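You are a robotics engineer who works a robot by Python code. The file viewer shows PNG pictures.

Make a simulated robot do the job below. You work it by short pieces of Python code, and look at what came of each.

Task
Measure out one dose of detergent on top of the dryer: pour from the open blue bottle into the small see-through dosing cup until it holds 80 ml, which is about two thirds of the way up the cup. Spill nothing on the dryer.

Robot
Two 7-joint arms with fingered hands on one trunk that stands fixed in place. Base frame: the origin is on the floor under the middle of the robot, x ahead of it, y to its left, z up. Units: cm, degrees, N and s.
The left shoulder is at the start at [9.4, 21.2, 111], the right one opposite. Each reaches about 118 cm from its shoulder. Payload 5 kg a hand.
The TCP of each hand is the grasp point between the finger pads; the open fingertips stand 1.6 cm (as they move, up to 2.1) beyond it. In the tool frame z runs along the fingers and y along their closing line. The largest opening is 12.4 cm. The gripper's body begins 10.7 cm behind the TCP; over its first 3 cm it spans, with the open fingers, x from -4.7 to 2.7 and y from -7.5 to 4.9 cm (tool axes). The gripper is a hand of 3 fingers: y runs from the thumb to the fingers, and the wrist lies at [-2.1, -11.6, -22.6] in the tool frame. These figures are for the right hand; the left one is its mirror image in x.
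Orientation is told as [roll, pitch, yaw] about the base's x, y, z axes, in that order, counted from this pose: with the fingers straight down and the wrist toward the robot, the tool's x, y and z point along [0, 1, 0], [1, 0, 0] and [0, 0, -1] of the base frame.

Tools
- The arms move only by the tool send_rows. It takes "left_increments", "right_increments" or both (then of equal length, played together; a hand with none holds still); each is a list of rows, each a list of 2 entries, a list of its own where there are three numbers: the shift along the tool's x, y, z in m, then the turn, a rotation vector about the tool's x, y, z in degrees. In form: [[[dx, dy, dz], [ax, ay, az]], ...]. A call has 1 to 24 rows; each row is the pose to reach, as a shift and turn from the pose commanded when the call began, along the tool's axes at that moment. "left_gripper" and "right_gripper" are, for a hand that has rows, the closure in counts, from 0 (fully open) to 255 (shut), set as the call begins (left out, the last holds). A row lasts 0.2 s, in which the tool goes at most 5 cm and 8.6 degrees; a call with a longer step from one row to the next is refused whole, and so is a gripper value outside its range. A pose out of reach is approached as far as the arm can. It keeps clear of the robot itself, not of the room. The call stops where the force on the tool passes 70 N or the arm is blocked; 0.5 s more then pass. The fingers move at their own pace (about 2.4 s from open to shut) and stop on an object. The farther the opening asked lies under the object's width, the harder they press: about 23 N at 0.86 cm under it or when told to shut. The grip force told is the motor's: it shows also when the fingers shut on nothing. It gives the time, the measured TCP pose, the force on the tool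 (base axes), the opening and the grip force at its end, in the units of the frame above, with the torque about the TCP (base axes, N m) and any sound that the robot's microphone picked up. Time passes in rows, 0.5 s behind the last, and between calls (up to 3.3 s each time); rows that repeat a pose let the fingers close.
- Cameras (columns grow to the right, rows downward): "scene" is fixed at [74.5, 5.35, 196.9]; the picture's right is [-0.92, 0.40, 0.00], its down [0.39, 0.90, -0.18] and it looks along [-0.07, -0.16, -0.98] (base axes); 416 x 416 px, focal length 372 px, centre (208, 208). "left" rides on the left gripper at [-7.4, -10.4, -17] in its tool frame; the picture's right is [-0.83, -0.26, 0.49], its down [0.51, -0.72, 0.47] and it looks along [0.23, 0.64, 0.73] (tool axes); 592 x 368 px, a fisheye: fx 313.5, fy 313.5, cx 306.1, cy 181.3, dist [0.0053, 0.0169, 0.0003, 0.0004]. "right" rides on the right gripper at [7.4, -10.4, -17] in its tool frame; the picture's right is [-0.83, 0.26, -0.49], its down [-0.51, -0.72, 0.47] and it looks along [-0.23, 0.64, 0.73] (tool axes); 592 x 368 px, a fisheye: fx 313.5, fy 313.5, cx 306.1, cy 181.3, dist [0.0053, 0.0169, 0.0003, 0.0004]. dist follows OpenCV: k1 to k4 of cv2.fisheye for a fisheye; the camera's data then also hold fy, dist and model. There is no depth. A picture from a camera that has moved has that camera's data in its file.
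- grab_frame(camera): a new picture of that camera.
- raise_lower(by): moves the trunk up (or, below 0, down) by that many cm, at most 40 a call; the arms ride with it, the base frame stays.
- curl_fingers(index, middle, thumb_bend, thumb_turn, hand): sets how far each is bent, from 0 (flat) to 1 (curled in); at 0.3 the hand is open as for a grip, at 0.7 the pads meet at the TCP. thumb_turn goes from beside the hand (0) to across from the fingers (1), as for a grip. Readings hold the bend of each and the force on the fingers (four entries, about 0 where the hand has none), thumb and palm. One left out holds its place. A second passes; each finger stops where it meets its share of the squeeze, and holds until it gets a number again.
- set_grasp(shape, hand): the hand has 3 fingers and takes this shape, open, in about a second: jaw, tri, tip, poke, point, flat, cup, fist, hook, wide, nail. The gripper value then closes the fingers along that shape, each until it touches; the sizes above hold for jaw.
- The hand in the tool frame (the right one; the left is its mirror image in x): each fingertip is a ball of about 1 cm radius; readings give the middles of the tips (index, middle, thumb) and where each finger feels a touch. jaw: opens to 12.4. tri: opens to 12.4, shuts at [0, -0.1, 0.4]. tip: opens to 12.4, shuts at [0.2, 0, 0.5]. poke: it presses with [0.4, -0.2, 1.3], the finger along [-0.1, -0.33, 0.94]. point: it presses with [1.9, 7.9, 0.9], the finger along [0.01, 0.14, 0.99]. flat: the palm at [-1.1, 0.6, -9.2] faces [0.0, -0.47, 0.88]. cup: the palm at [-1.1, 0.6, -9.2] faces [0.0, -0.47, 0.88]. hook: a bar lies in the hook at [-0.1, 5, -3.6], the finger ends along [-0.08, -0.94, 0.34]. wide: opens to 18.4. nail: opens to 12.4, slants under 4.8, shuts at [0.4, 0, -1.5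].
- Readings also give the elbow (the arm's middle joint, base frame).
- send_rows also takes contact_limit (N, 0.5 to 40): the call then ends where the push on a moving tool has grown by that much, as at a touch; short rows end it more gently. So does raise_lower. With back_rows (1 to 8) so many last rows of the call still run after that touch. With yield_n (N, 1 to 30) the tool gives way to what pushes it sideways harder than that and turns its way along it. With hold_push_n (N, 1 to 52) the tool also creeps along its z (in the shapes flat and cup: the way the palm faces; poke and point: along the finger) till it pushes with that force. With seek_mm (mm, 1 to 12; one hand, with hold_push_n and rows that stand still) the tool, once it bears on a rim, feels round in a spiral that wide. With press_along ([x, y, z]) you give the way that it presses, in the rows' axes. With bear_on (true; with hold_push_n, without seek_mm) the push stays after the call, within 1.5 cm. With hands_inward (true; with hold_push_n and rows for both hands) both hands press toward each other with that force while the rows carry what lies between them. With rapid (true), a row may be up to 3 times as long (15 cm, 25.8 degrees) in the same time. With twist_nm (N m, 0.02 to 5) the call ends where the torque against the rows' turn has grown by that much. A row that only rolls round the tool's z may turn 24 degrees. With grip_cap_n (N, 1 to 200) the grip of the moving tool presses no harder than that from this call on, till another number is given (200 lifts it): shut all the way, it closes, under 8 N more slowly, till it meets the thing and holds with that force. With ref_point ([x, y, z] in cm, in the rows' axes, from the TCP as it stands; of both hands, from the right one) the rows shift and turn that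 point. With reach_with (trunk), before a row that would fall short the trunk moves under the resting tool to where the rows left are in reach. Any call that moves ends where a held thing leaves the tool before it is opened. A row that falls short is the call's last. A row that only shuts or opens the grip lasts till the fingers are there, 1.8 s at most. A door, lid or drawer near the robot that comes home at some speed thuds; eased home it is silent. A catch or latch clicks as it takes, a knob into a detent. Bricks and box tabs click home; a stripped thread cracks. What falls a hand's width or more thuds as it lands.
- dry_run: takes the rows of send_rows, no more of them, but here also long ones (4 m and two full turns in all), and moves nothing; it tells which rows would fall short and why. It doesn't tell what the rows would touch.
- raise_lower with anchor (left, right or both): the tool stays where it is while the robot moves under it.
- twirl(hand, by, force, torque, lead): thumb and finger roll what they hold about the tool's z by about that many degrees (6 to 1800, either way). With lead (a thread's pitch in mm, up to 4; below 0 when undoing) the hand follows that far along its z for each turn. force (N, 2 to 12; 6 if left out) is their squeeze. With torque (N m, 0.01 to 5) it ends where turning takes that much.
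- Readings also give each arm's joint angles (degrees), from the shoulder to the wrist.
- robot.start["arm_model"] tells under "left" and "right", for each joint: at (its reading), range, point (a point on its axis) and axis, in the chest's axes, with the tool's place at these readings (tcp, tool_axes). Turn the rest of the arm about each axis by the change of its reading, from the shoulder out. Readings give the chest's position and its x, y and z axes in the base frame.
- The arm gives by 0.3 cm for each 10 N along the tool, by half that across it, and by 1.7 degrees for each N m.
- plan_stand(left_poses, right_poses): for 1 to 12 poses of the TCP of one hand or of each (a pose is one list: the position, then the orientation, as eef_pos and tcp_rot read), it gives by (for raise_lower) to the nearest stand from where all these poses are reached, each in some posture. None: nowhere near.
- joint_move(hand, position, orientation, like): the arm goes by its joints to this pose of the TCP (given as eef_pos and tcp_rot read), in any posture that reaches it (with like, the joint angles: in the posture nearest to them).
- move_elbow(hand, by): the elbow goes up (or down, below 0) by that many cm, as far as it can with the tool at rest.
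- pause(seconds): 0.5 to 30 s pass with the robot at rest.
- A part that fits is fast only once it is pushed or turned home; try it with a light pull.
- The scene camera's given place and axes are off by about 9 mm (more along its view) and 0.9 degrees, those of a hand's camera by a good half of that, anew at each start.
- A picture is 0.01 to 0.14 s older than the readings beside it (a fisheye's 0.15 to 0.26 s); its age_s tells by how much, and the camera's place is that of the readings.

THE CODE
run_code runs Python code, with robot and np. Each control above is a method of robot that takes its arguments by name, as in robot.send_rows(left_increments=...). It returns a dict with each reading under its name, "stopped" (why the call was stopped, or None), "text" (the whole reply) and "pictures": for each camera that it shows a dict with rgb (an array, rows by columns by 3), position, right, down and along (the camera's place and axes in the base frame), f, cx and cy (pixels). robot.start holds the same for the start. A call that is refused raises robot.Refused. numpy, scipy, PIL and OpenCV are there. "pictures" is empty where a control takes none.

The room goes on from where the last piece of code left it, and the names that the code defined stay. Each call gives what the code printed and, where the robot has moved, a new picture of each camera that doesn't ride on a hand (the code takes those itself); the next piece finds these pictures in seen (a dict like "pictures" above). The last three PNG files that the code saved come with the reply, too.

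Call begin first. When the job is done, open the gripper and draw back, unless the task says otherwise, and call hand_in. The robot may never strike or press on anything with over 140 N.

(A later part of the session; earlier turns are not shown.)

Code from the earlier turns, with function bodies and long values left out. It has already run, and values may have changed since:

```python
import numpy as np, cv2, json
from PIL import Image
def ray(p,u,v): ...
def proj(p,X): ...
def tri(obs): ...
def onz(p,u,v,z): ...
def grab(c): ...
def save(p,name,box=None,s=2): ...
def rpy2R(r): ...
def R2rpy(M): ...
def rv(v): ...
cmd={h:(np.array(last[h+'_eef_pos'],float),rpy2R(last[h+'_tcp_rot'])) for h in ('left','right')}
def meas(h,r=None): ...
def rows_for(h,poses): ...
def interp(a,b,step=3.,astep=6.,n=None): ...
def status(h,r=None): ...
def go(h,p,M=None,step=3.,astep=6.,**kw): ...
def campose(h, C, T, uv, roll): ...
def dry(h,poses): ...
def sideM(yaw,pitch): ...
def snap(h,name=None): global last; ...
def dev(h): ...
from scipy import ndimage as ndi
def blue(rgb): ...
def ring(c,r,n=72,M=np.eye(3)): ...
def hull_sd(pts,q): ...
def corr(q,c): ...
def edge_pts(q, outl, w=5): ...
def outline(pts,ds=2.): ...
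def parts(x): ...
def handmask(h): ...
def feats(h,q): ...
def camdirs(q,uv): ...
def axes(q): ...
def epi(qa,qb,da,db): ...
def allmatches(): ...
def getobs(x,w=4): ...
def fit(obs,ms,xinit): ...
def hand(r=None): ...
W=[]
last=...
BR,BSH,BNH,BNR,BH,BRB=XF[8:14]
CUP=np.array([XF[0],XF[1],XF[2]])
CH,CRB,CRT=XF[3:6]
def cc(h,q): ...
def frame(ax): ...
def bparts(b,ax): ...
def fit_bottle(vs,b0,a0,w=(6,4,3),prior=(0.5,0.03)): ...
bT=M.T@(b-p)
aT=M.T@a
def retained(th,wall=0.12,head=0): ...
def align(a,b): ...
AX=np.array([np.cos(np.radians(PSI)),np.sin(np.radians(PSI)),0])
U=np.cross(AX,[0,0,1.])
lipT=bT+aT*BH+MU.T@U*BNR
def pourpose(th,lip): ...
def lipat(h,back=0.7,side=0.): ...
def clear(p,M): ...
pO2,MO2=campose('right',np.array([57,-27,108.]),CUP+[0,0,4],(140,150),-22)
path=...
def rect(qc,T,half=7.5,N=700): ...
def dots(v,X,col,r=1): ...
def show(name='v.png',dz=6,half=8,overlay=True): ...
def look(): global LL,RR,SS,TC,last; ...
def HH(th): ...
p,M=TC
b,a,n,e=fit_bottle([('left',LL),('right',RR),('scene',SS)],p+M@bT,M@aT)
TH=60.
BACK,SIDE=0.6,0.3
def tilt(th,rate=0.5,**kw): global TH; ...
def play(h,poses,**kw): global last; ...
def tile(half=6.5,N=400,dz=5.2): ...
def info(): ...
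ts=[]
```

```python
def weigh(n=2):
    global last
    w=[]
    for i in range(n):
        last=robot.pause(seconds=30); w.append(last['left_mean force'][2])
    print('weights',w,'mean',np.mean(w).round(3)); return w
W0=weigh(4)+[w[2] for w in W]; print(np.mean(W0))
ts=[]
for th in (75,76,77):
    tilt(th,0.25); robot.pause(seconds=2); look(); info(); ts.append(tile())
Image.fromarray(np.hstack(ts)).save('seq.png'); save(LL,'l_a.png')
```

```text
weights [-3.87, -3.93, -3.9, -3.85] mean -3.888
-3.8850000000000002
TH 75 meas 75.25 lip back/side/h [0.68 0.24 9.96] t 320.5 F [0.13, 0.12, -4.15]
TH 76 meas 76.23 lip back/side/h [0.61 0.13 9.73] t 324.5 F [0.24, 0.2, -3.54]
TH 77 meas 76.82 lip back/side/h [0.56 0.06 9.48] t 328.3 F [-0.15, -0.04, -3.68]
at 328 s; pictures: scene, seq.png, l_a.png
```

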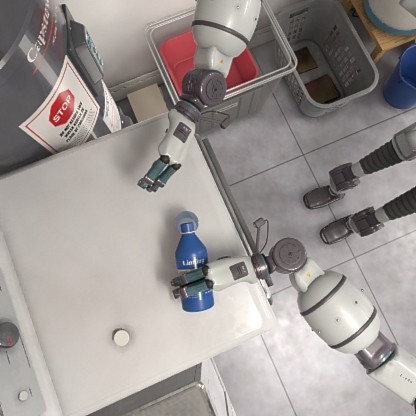

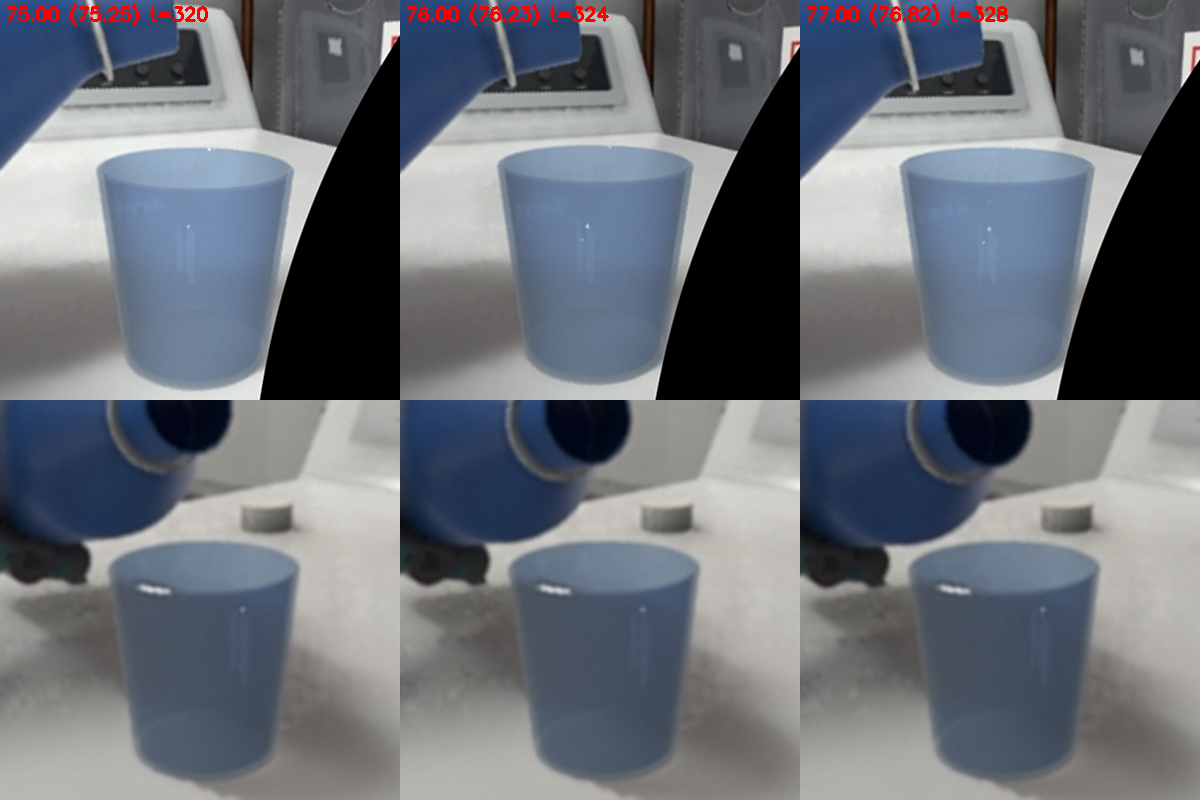

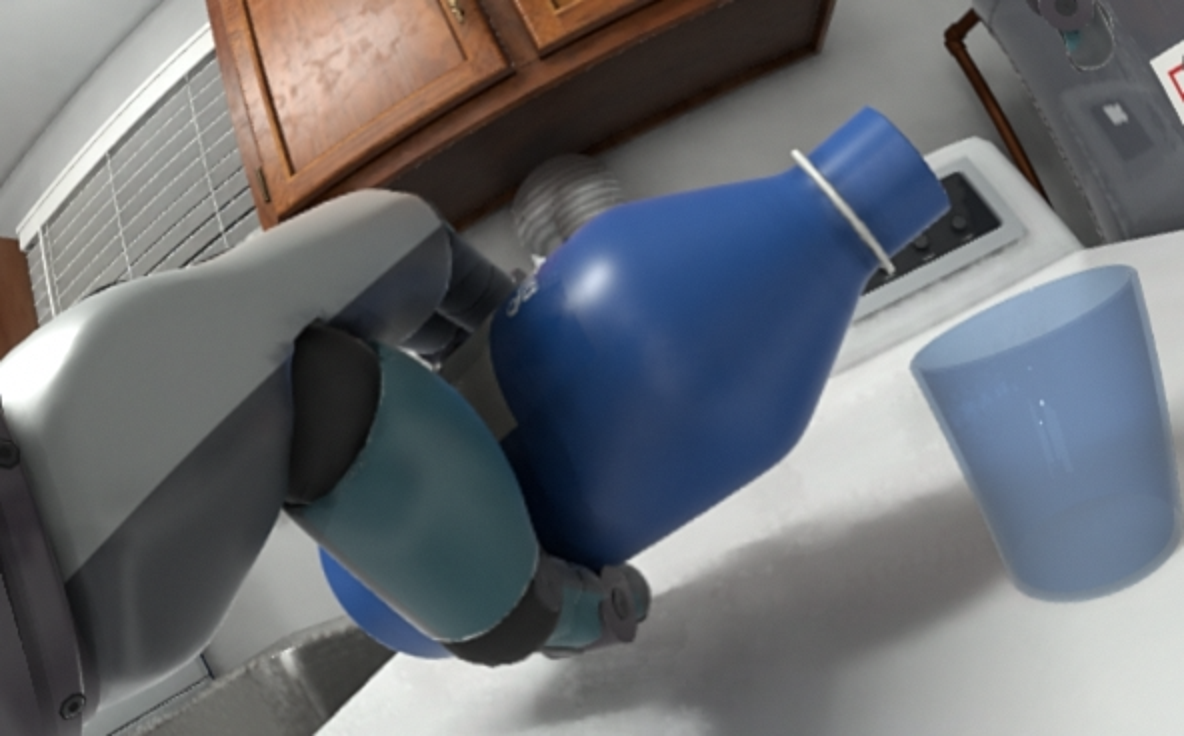

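```python
def probe():
    o=[]
    for h,q in (('left',LL),('right',RR)):
        qc=cc(h,q); v=[]
        for z in (0.3,CH+0.9):
            X=np.vstack([ring(CUP+[0,0,z]-(U*BACK if z>1 else 0),r,12) for r in (0.1,0.4,0.8)]); uv=proj(qc,X)
            v.append([ndi.map_coordinates(q['rgb'][...,c].astype(float),[uv[:,1],uv[:,0]],order=1,mode='nearest').mean() for c in range(3)])
        o.append(v)
    return np.array(o)
def series(ths,wait=2,thr=7):
    ts=[]; pb=probe()
    for th in ths:
        tilt(th,0.2); robot.pause(seconds=wait); look(); info(); ts.append(tile()); pn=probe(); d=abs(pn-pb)[:,0].max(); print('   probe',pn[:,0].ravel(),'change',d.round(1)); pb=pn
        if d>thr: break
    Image.fromarray(np.hstack(ts)).save('seq.png'); save(LL,'l_a.png')
series((78,79,80))
```

```text
TH 78 meas 77.92 lip back/side/h [0.73 0.29 9.18] t 332.2 F [-0.13, 0.31, -3.85]
   probe [ 99.67 116.44 138.44  77.57  89.44 106.24] change 10.1
at 332 s; pictures: scene, seq.png, l_a.png
```

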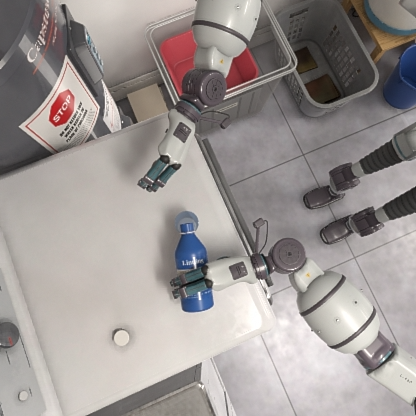

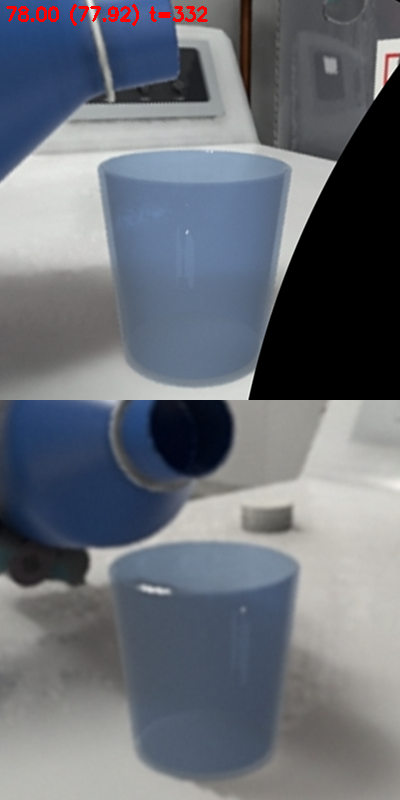

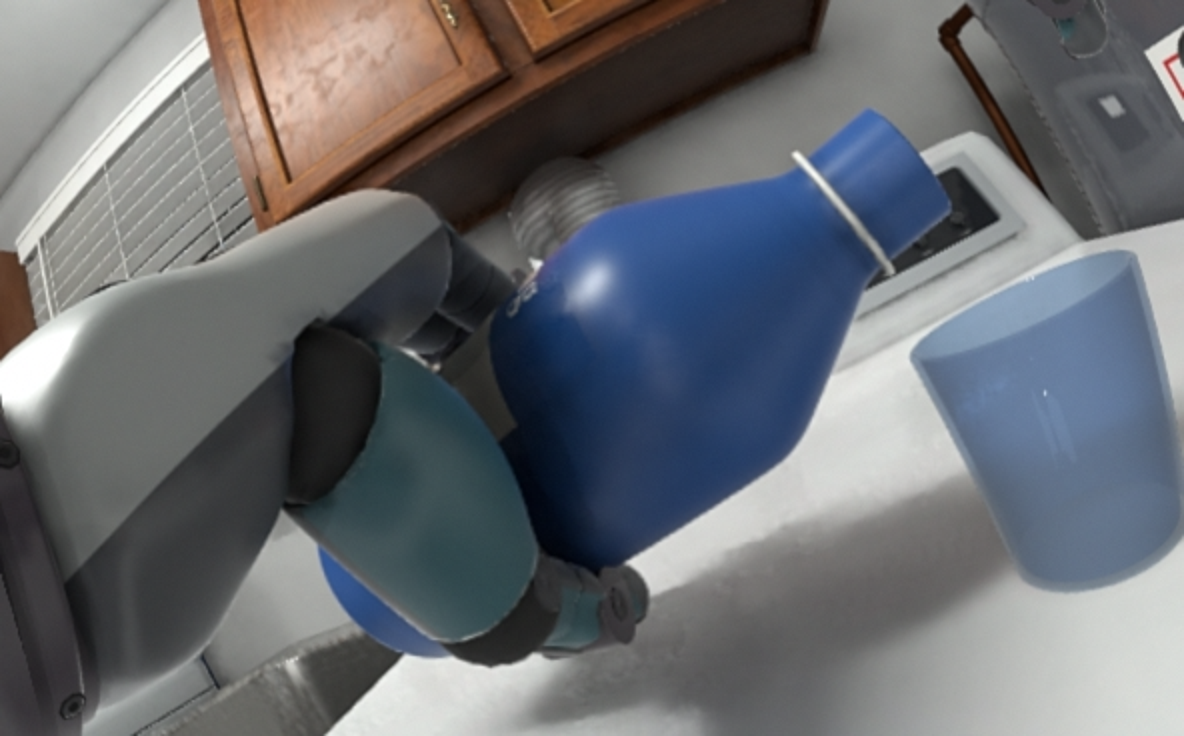

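```python
def series(ths,wait=2,thr=0.012):
    ts=[]; pb=probe()
    for th in ths:
        tilt(th,0.2); robot.pause(seconds=wait); look(); info(); ts.append(tile()); pn=probe()
        ch=lambda p:p[:,0]/p[:,0].sum(1,keepdims=True)
        d=abs(ch(pn)-ch(pb)).max(); print('   probe',pn[:,0].ravel(),'change',d.round(4)); pb=pn
        if d>thr: break
    Image.fromarray(np.hstack(ts)).save('seq.png'); save(LL,'l_a.png')
series((79,80))
v=rect(cc('right',RR),CUP+[0,0,9.5],3.5,500); Image.fromarray((255*(v['rgb']/255.)**0.5).astype(np.uint8)).save('mouth.png')
```

```text
TH 79 meas 78.97 lip back/side/h [0.67 0.21 8.95] t 335.9 F [-0.04, -0.07, -4.13]
   probe [103.03 120.4  142.43  75.49  87.   103.49] change 0.0012
TH 80 meas 80.1 lip back/side/h [0.82 0.   8.78] t 339.9 F [0.01, -0.08, -4.34]
   probe [102.32 119.26 141.54  75.23  86.62 102.97] change 0.0007
at 340 s; pictures: scene, seq.png, l_a.png, mouth.png
```

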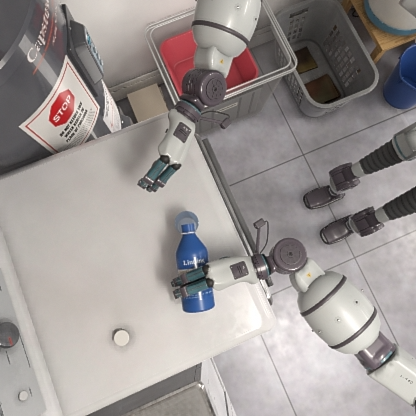

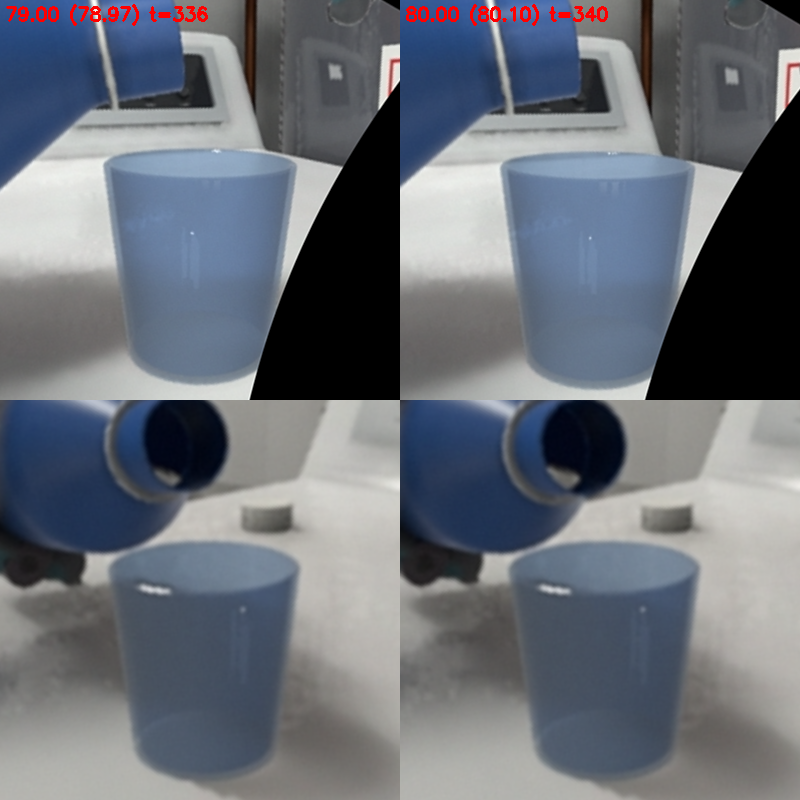

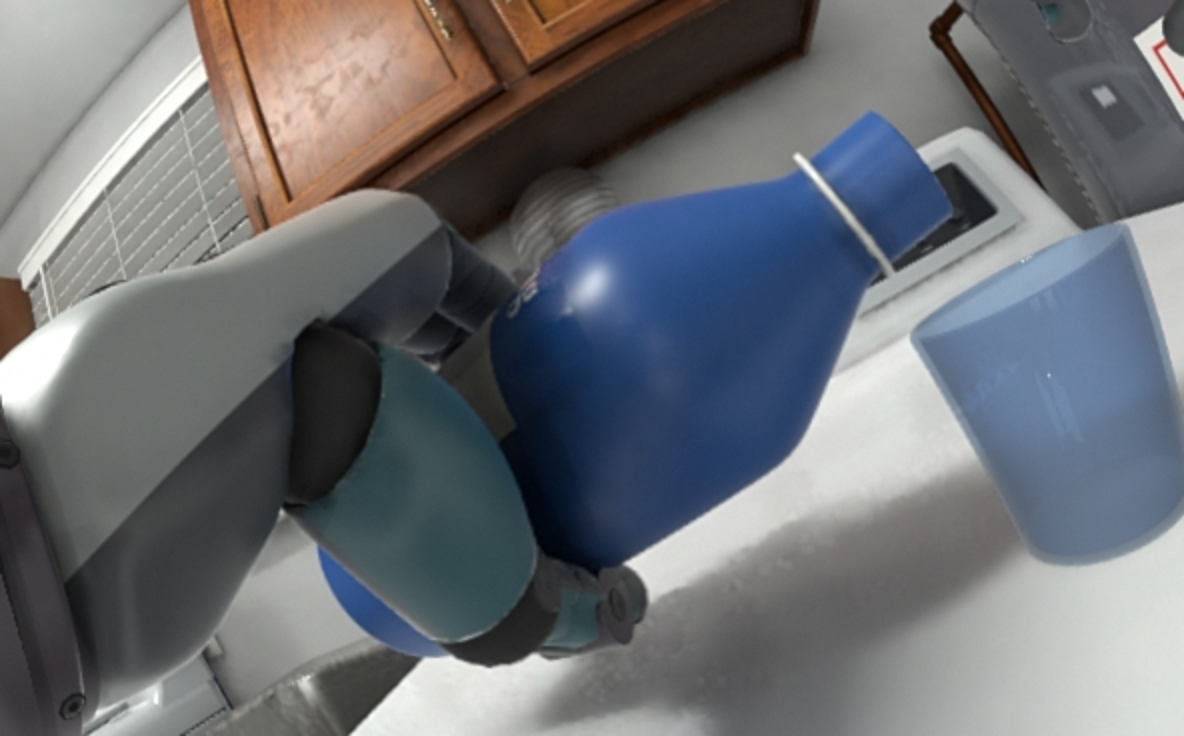

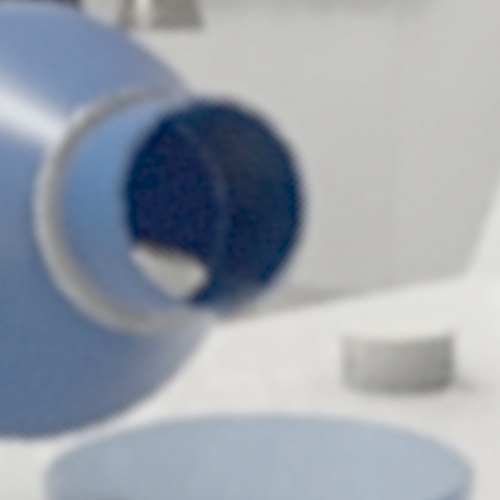

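```python
def HH(th): return np.interp(th,[40,50,60,70,75,80,84,88],[21,17.7,14.6,11.6,10.1,8.8,8.7,8.7])
series((80.5,81),wait=2,thr=0.005)
v=rect(cc('right',RR),CUP+[0,0,9.],3.5,500); Image.fromarray((255*(v['rgb']/255.)**0.5).astype(np.uint8)).save('mouth.png')
```

```text
TH 80.5 meas 80.71 lip back/side/h [0.71 0.25 8.76] t 343.5 F [0.11, 0.01, -3.82]
   probe [ 98.42 114.98 136.67  80.8   93.27 110.5 ] change 0.0007
TH 81 meas 81.29 lip back/side/h [0.7  0.33 8.56] t 347.0 F [0.09, 0.1, -3.92]
   probe [106.25 123.64 146.71  79.14  91.14 108.39] change 0.001
at 347 s; pictures: scene, seq.png, l_a.png, mouth.png
```

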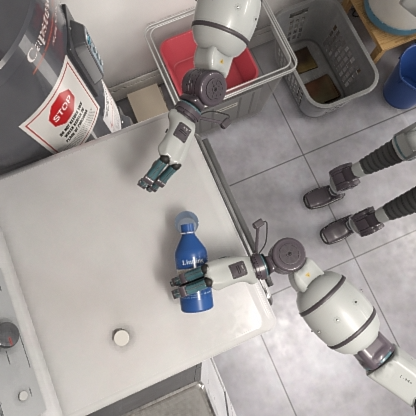

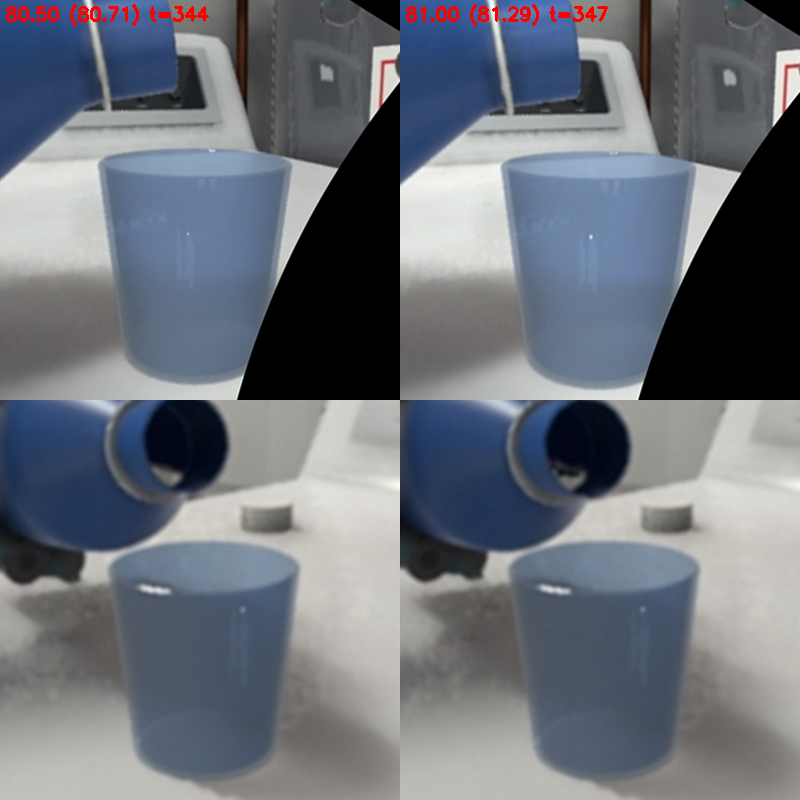

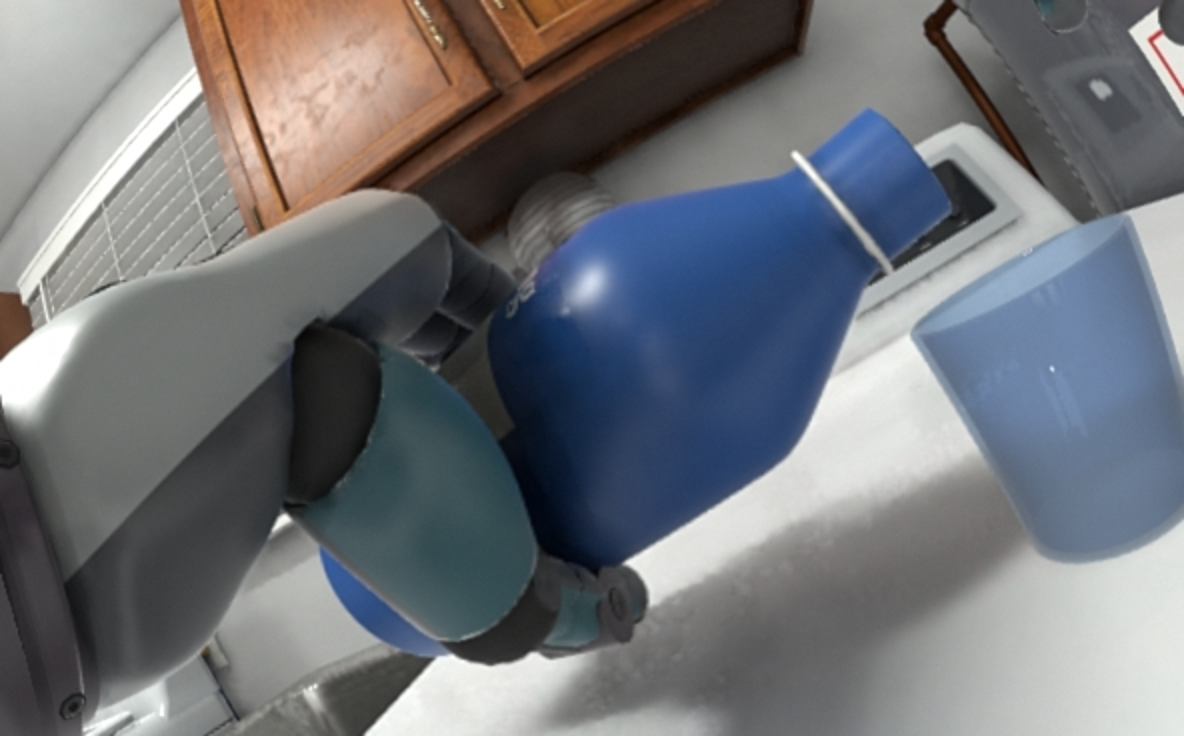

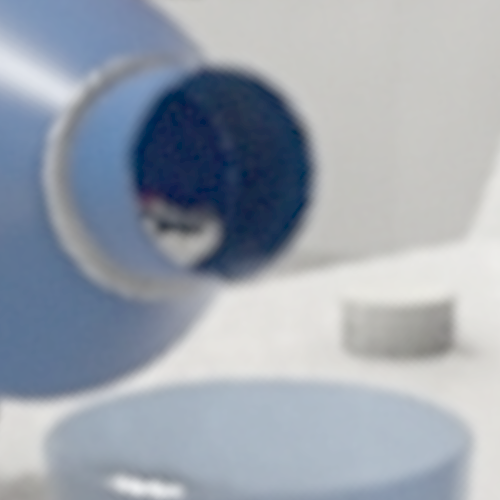

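```python
def mouth():
    v=rect(cc('right',RR),CUP+[0,0,8.5],3.5,500); w=rect(cc('left',LL),CUP+[0,0,8.5],3.5,500); Image.fromarray(np.hstack([w['rgb'],(255*(v['rgb']/255.)**0.6).astype(np.uint8)])).save('mouth.png')
series((81.5,82),wait=2,thr=0.005); mouth()
```

```text
TH 81.5 meas 81.29 lip back/side/h [0.61 0.33 8.77] t 351.4 F [-0.01, -0.14, -4.22]
   probe [ 96.88 113.33 135.03  80.9   93.01 110.25] change 0.0016
TH 82 meas 81.92 lip back/side/h [0.55 0.3  8.58] t 354.8 F [-0.15, -0.01, -3.8]
   probe [ 93.2  109.29 130.29  72.53  83.52  99.56] change 0.0015
at 355 s; pictures: scene, seq.png, l_a.png, mouth.png
```

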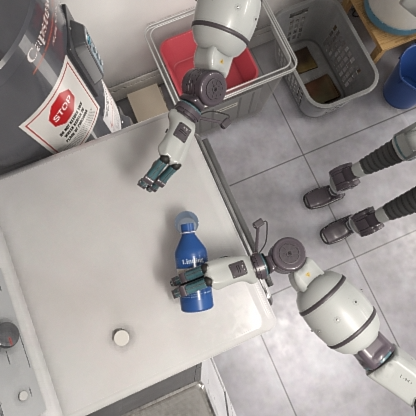

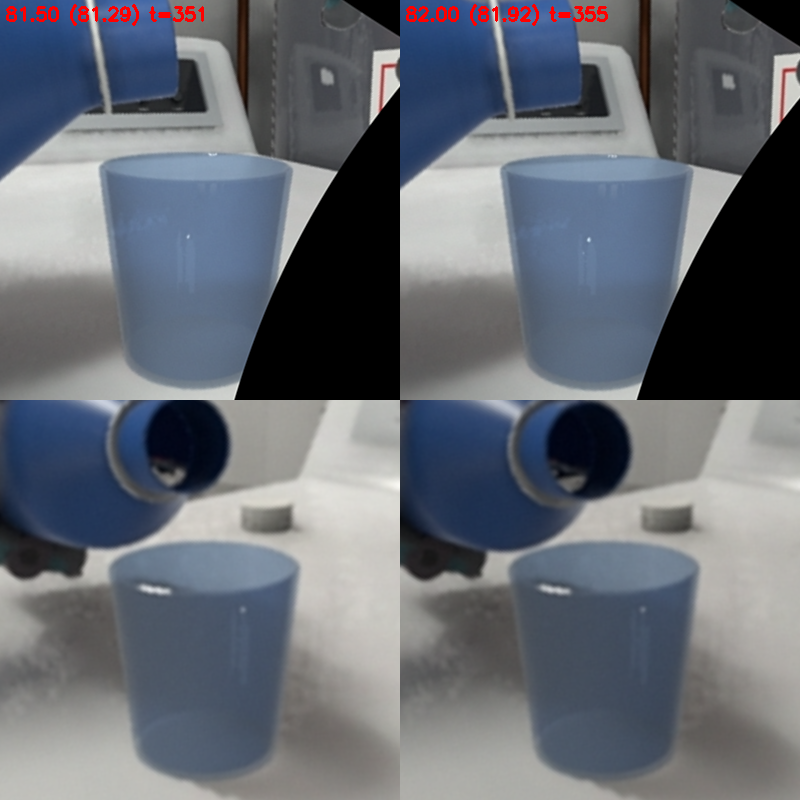

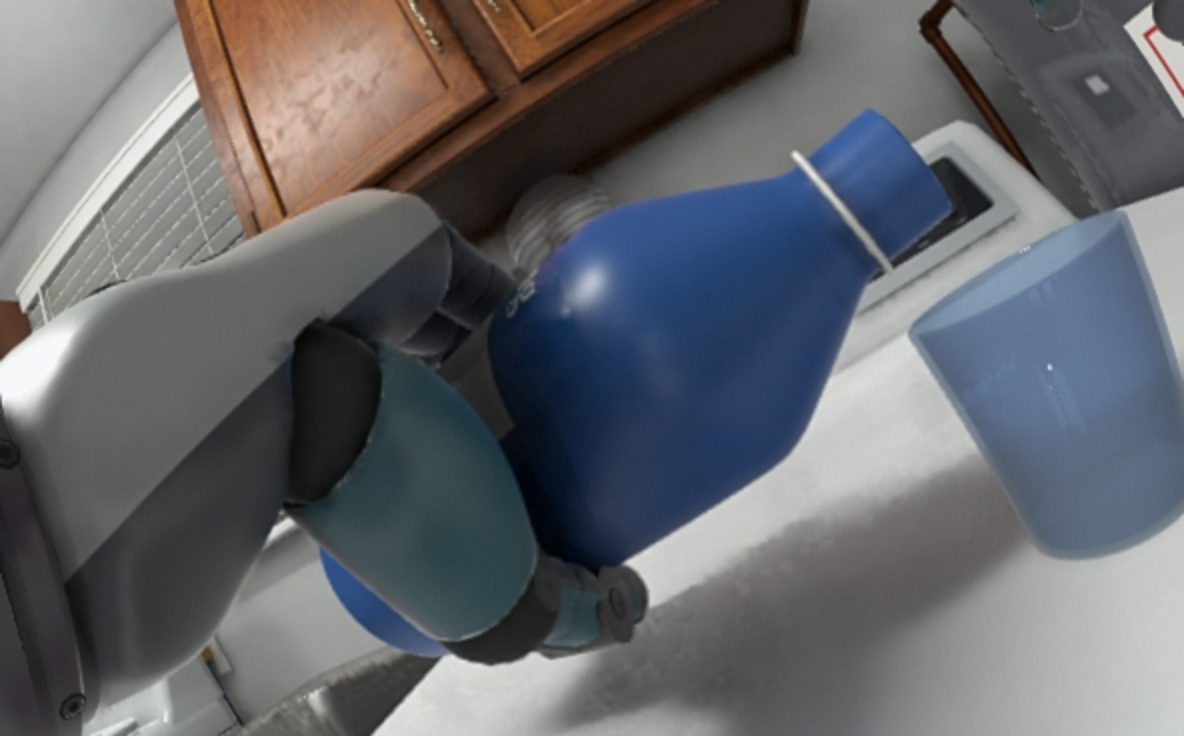

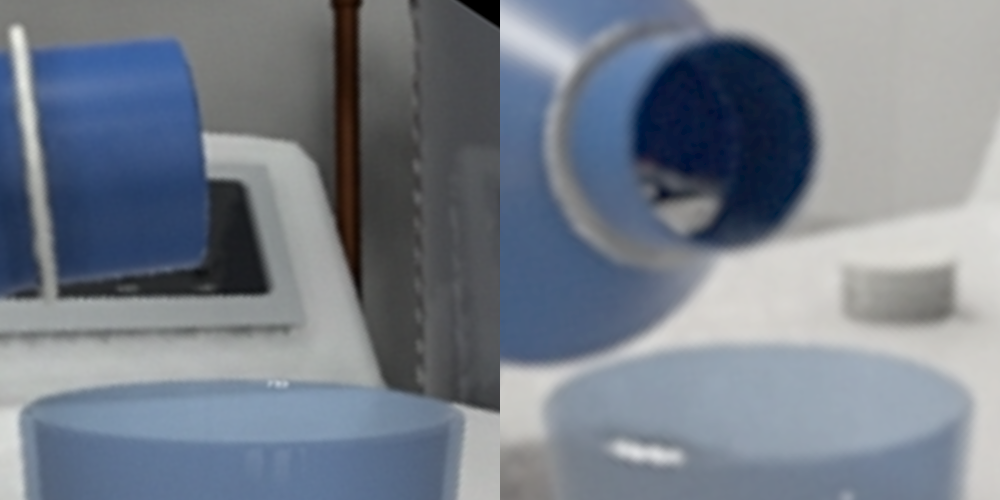

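```python
series((82.5,83),wait=2.5,thr=0.005); mouth()
```

```text
TH 82.5 meas 82.49 lip back/side/h [0.7  0.15 8.8 ] t 358.8 F [0.01, -0.01, -3.84]
   probe [103.09 120.14 142.92  85.82  98.49 116.64] change 0.0019
TH 83 meas 83.18 lip back/side/h [0.71 0.28 8.59] t 362.9 F [-0.22, -0.02, -3.77]
   probe [106.16 124.23 147.28  79.82  92.19 109.06] change 0.0012
at 363 s; pictures: scene, seq.png, l_a.png, mouth.png
```

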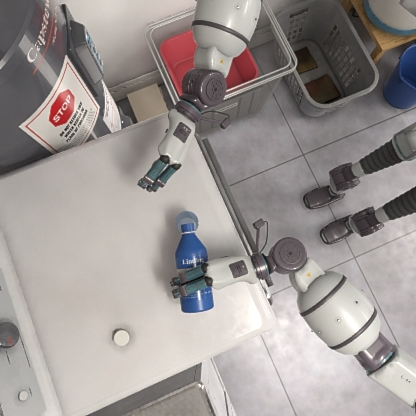

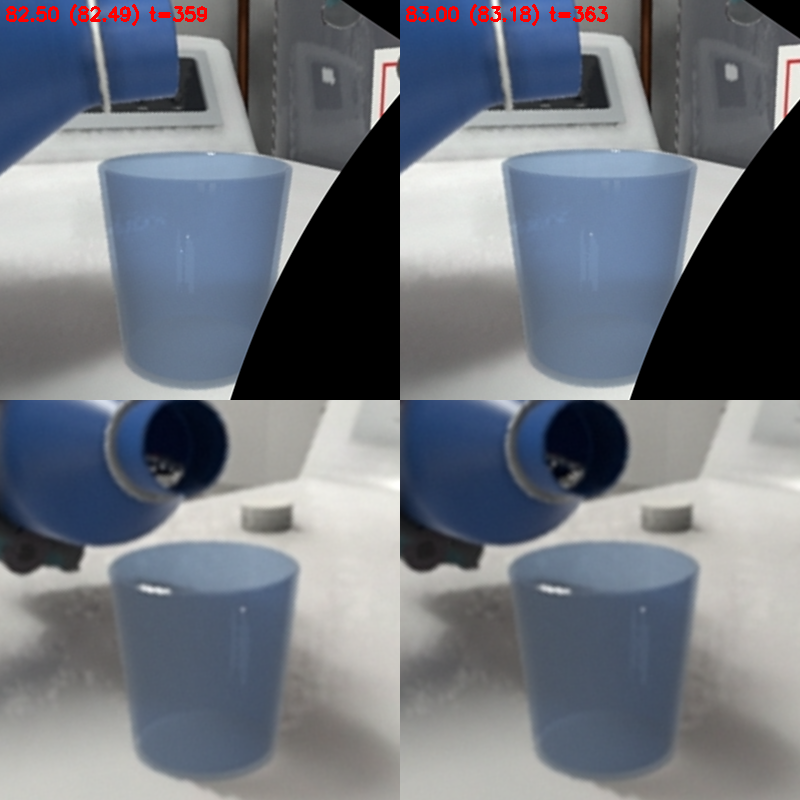

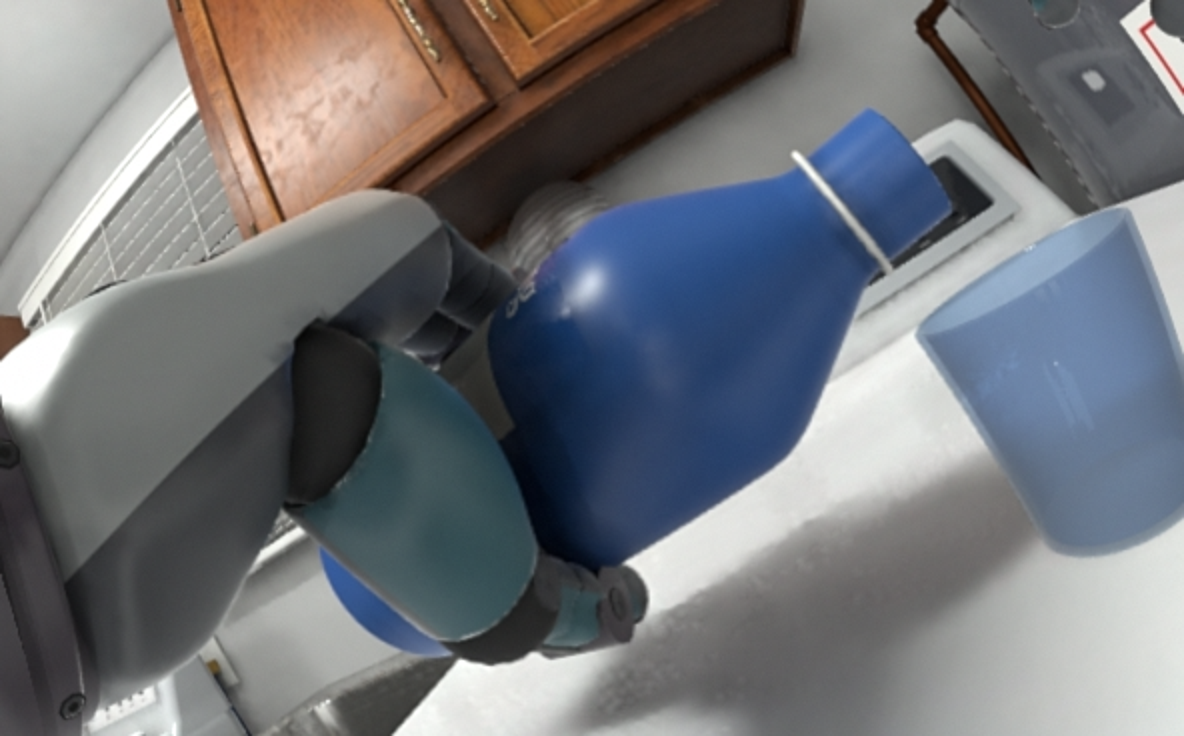

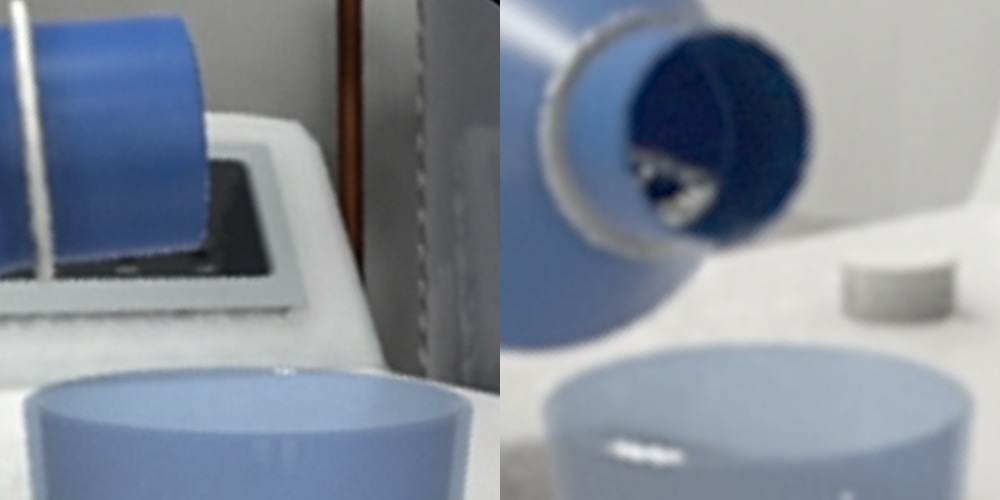

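```python
last=robot.pause(seconds=10); print(last['left_mean force'])
if last['left_mean force'][2]<-3.7:
    series((83.5,84),wait=2.5,thr=0.005); mouth()
```

```text
[0.05, -0.03, -3.86]
TH 83.5 meas 83.67 lip back/side/h [0.76 0.38 8.53] t 376.7 F [0.14, 0.03, -3.69]
   probe [112.33 130.8  154.6   84.44  97.09 114.95] change 0.0013
TH 84 meas 84.27 lip back/side/h [0.7  0.26 8.61] t 380.7 F [-0.22, 0.26, -4.18]
   probe [107.3  124.83 147.85  80.14  92.31 109.3 ] change 0.0004
at 381 s; pictures: scene, seq.png, l_a.png, mouth.png
```

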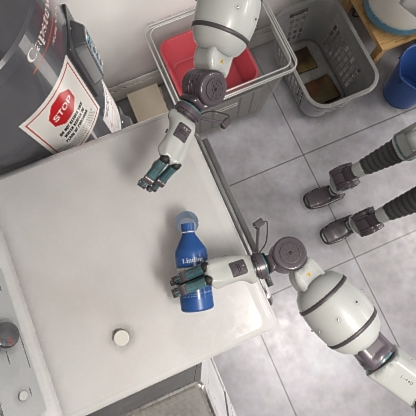

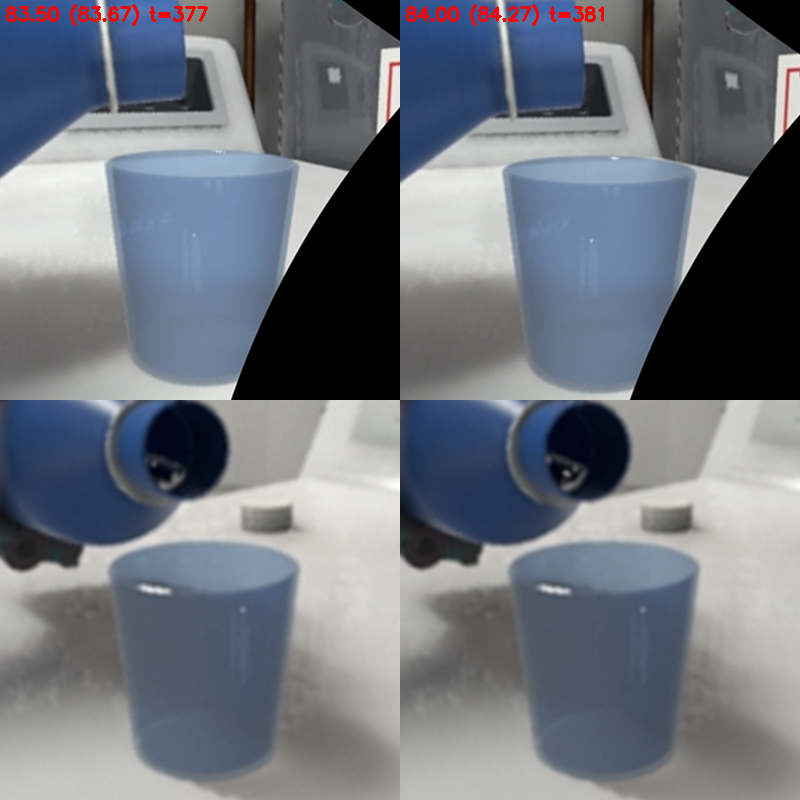

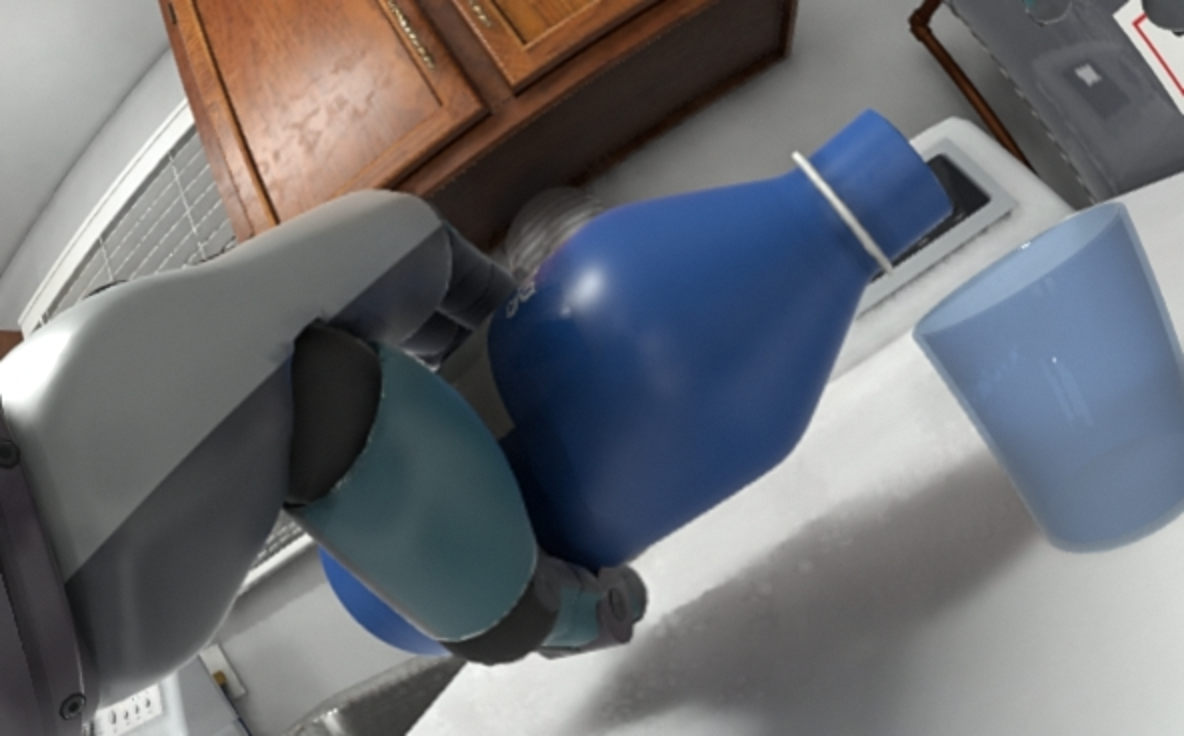

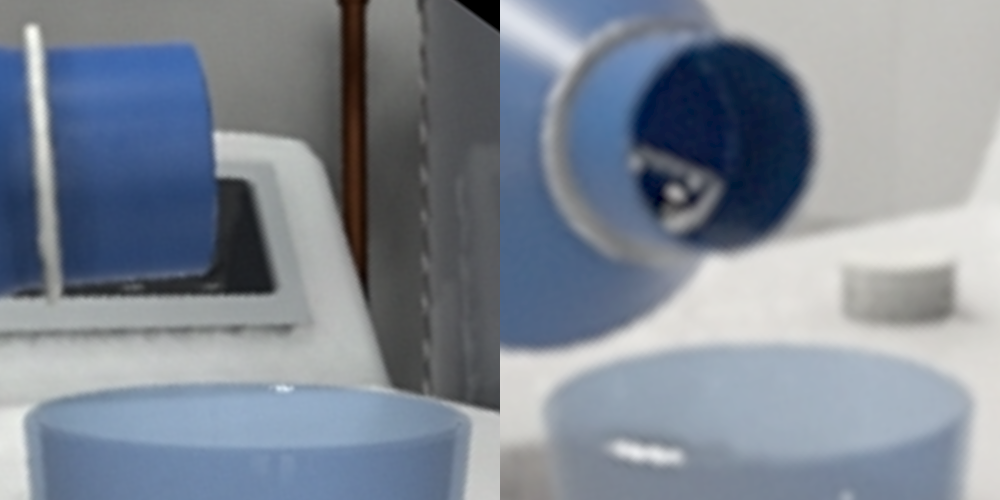

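```python
series((84.5,85),wait=2.5,thr=0.004); mouth()
```

```text
TH 84.5 meas 84.82 lip back/side/h [0.69 0.23 8.65] t 384.9 F [-0.18, -0.03, -4.0]
   probe [ 96.52 112.74 133.66  79.16  91.16 108.08] change 0.0009
TH 85 meas 84.82 lip back/side/h [0.64 0.19 8.69] t 388.8 F [0.04, -0.16, -4.08]
   probe [107.71 125.49 148.31  79.29  91.03 107.97] change 0.001
at 389 s; pictures: scene, seq.png, l_a.png, mouth.png
```

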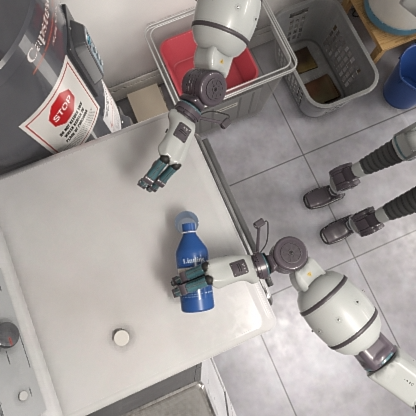

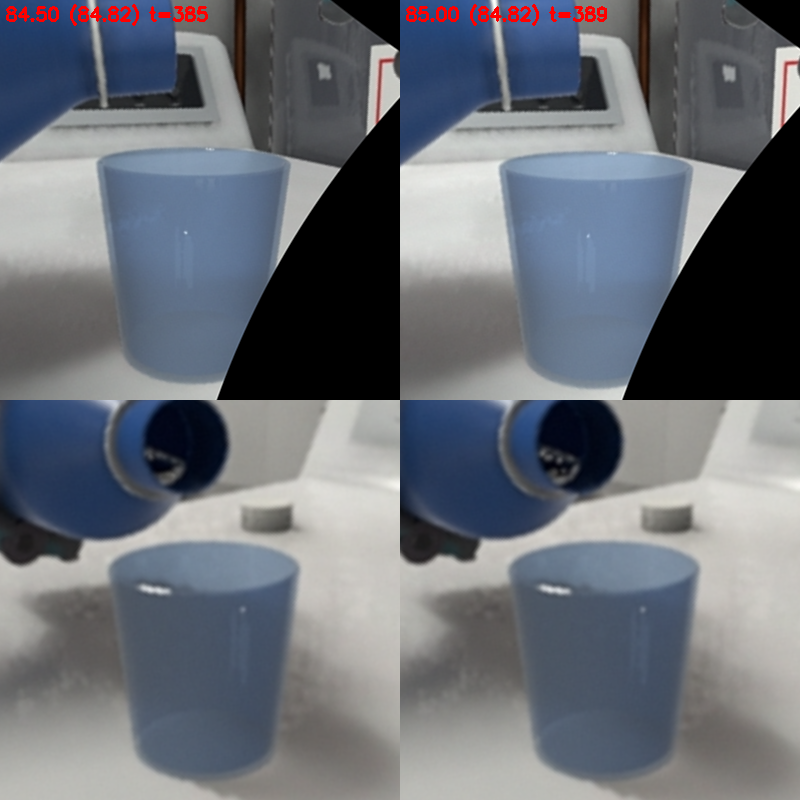

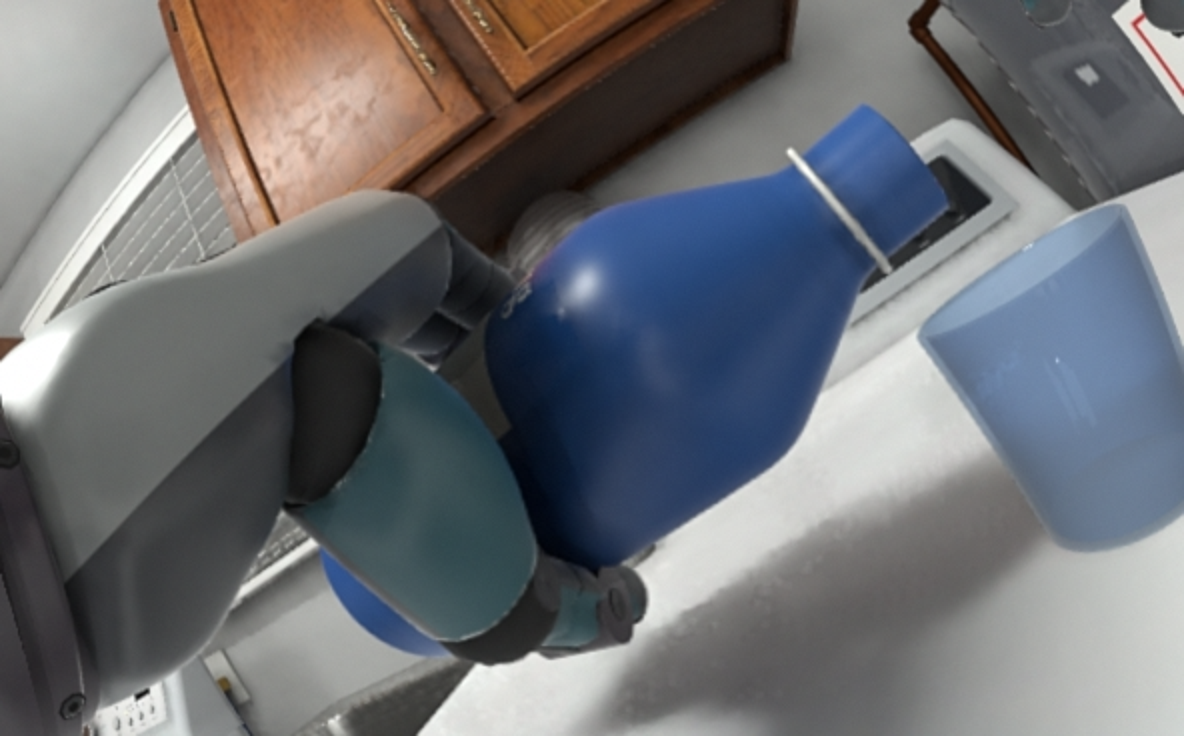

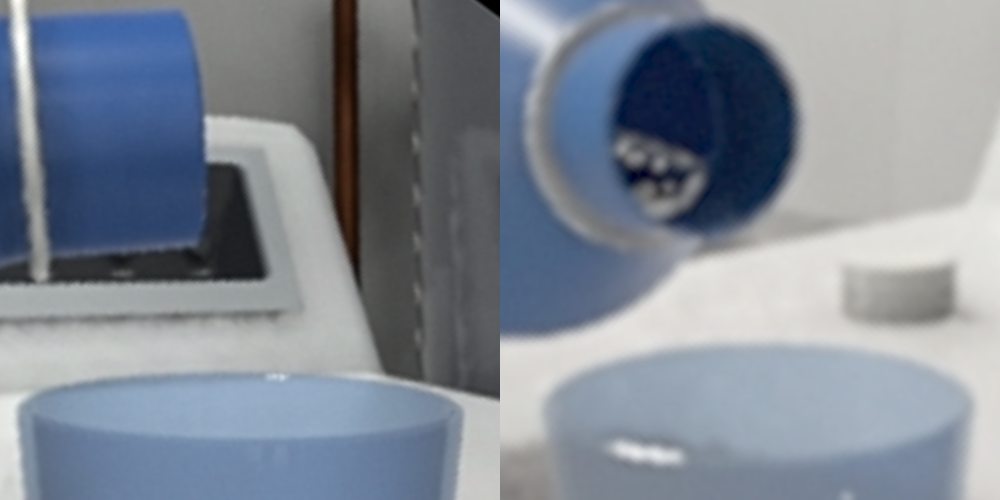

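```python
series((85.5,86),wait=2.5,thr=0.004); mouth(); hand()
```

```text
TH 85.5 meas 85.52 lip back/side/h [0.8  0.2  8.48] t 392.8 F [-0.06, -0.42, -3.91]
   probe [105.88 123.66 146.26  82.53  94.89 112.54] change 0.0006
TH 86 meas 86.06 lip back/side/h [0.71 0.17 8.42] t 396.6 F [0.01, 0.05, -4.13]
   probe [107.91 125.88 149.    77.44  89.24 105.73] change 0.0003
open 5.47 grip 23.2 ff [17.8, 8.5, 0.0, 0.0, 30.2, 0.1] tips [[-0.83, 3.43, 0.35], [1.56, 3.73, 0.47], [0.16, -3.61, 0.27]] F [0.1, 0.1, -4.1] [0.01, 0.05, -4.13] T [-0.03, -0.08, -0.02] {'left_touch': [[-1.01, 3.73, -1.94], [1.68, 3.09, 0.15], [0.05, -3.81, -2.17]]}
at 397 s; pictures: scene, seq.png, l_a.png, mouth.png
```

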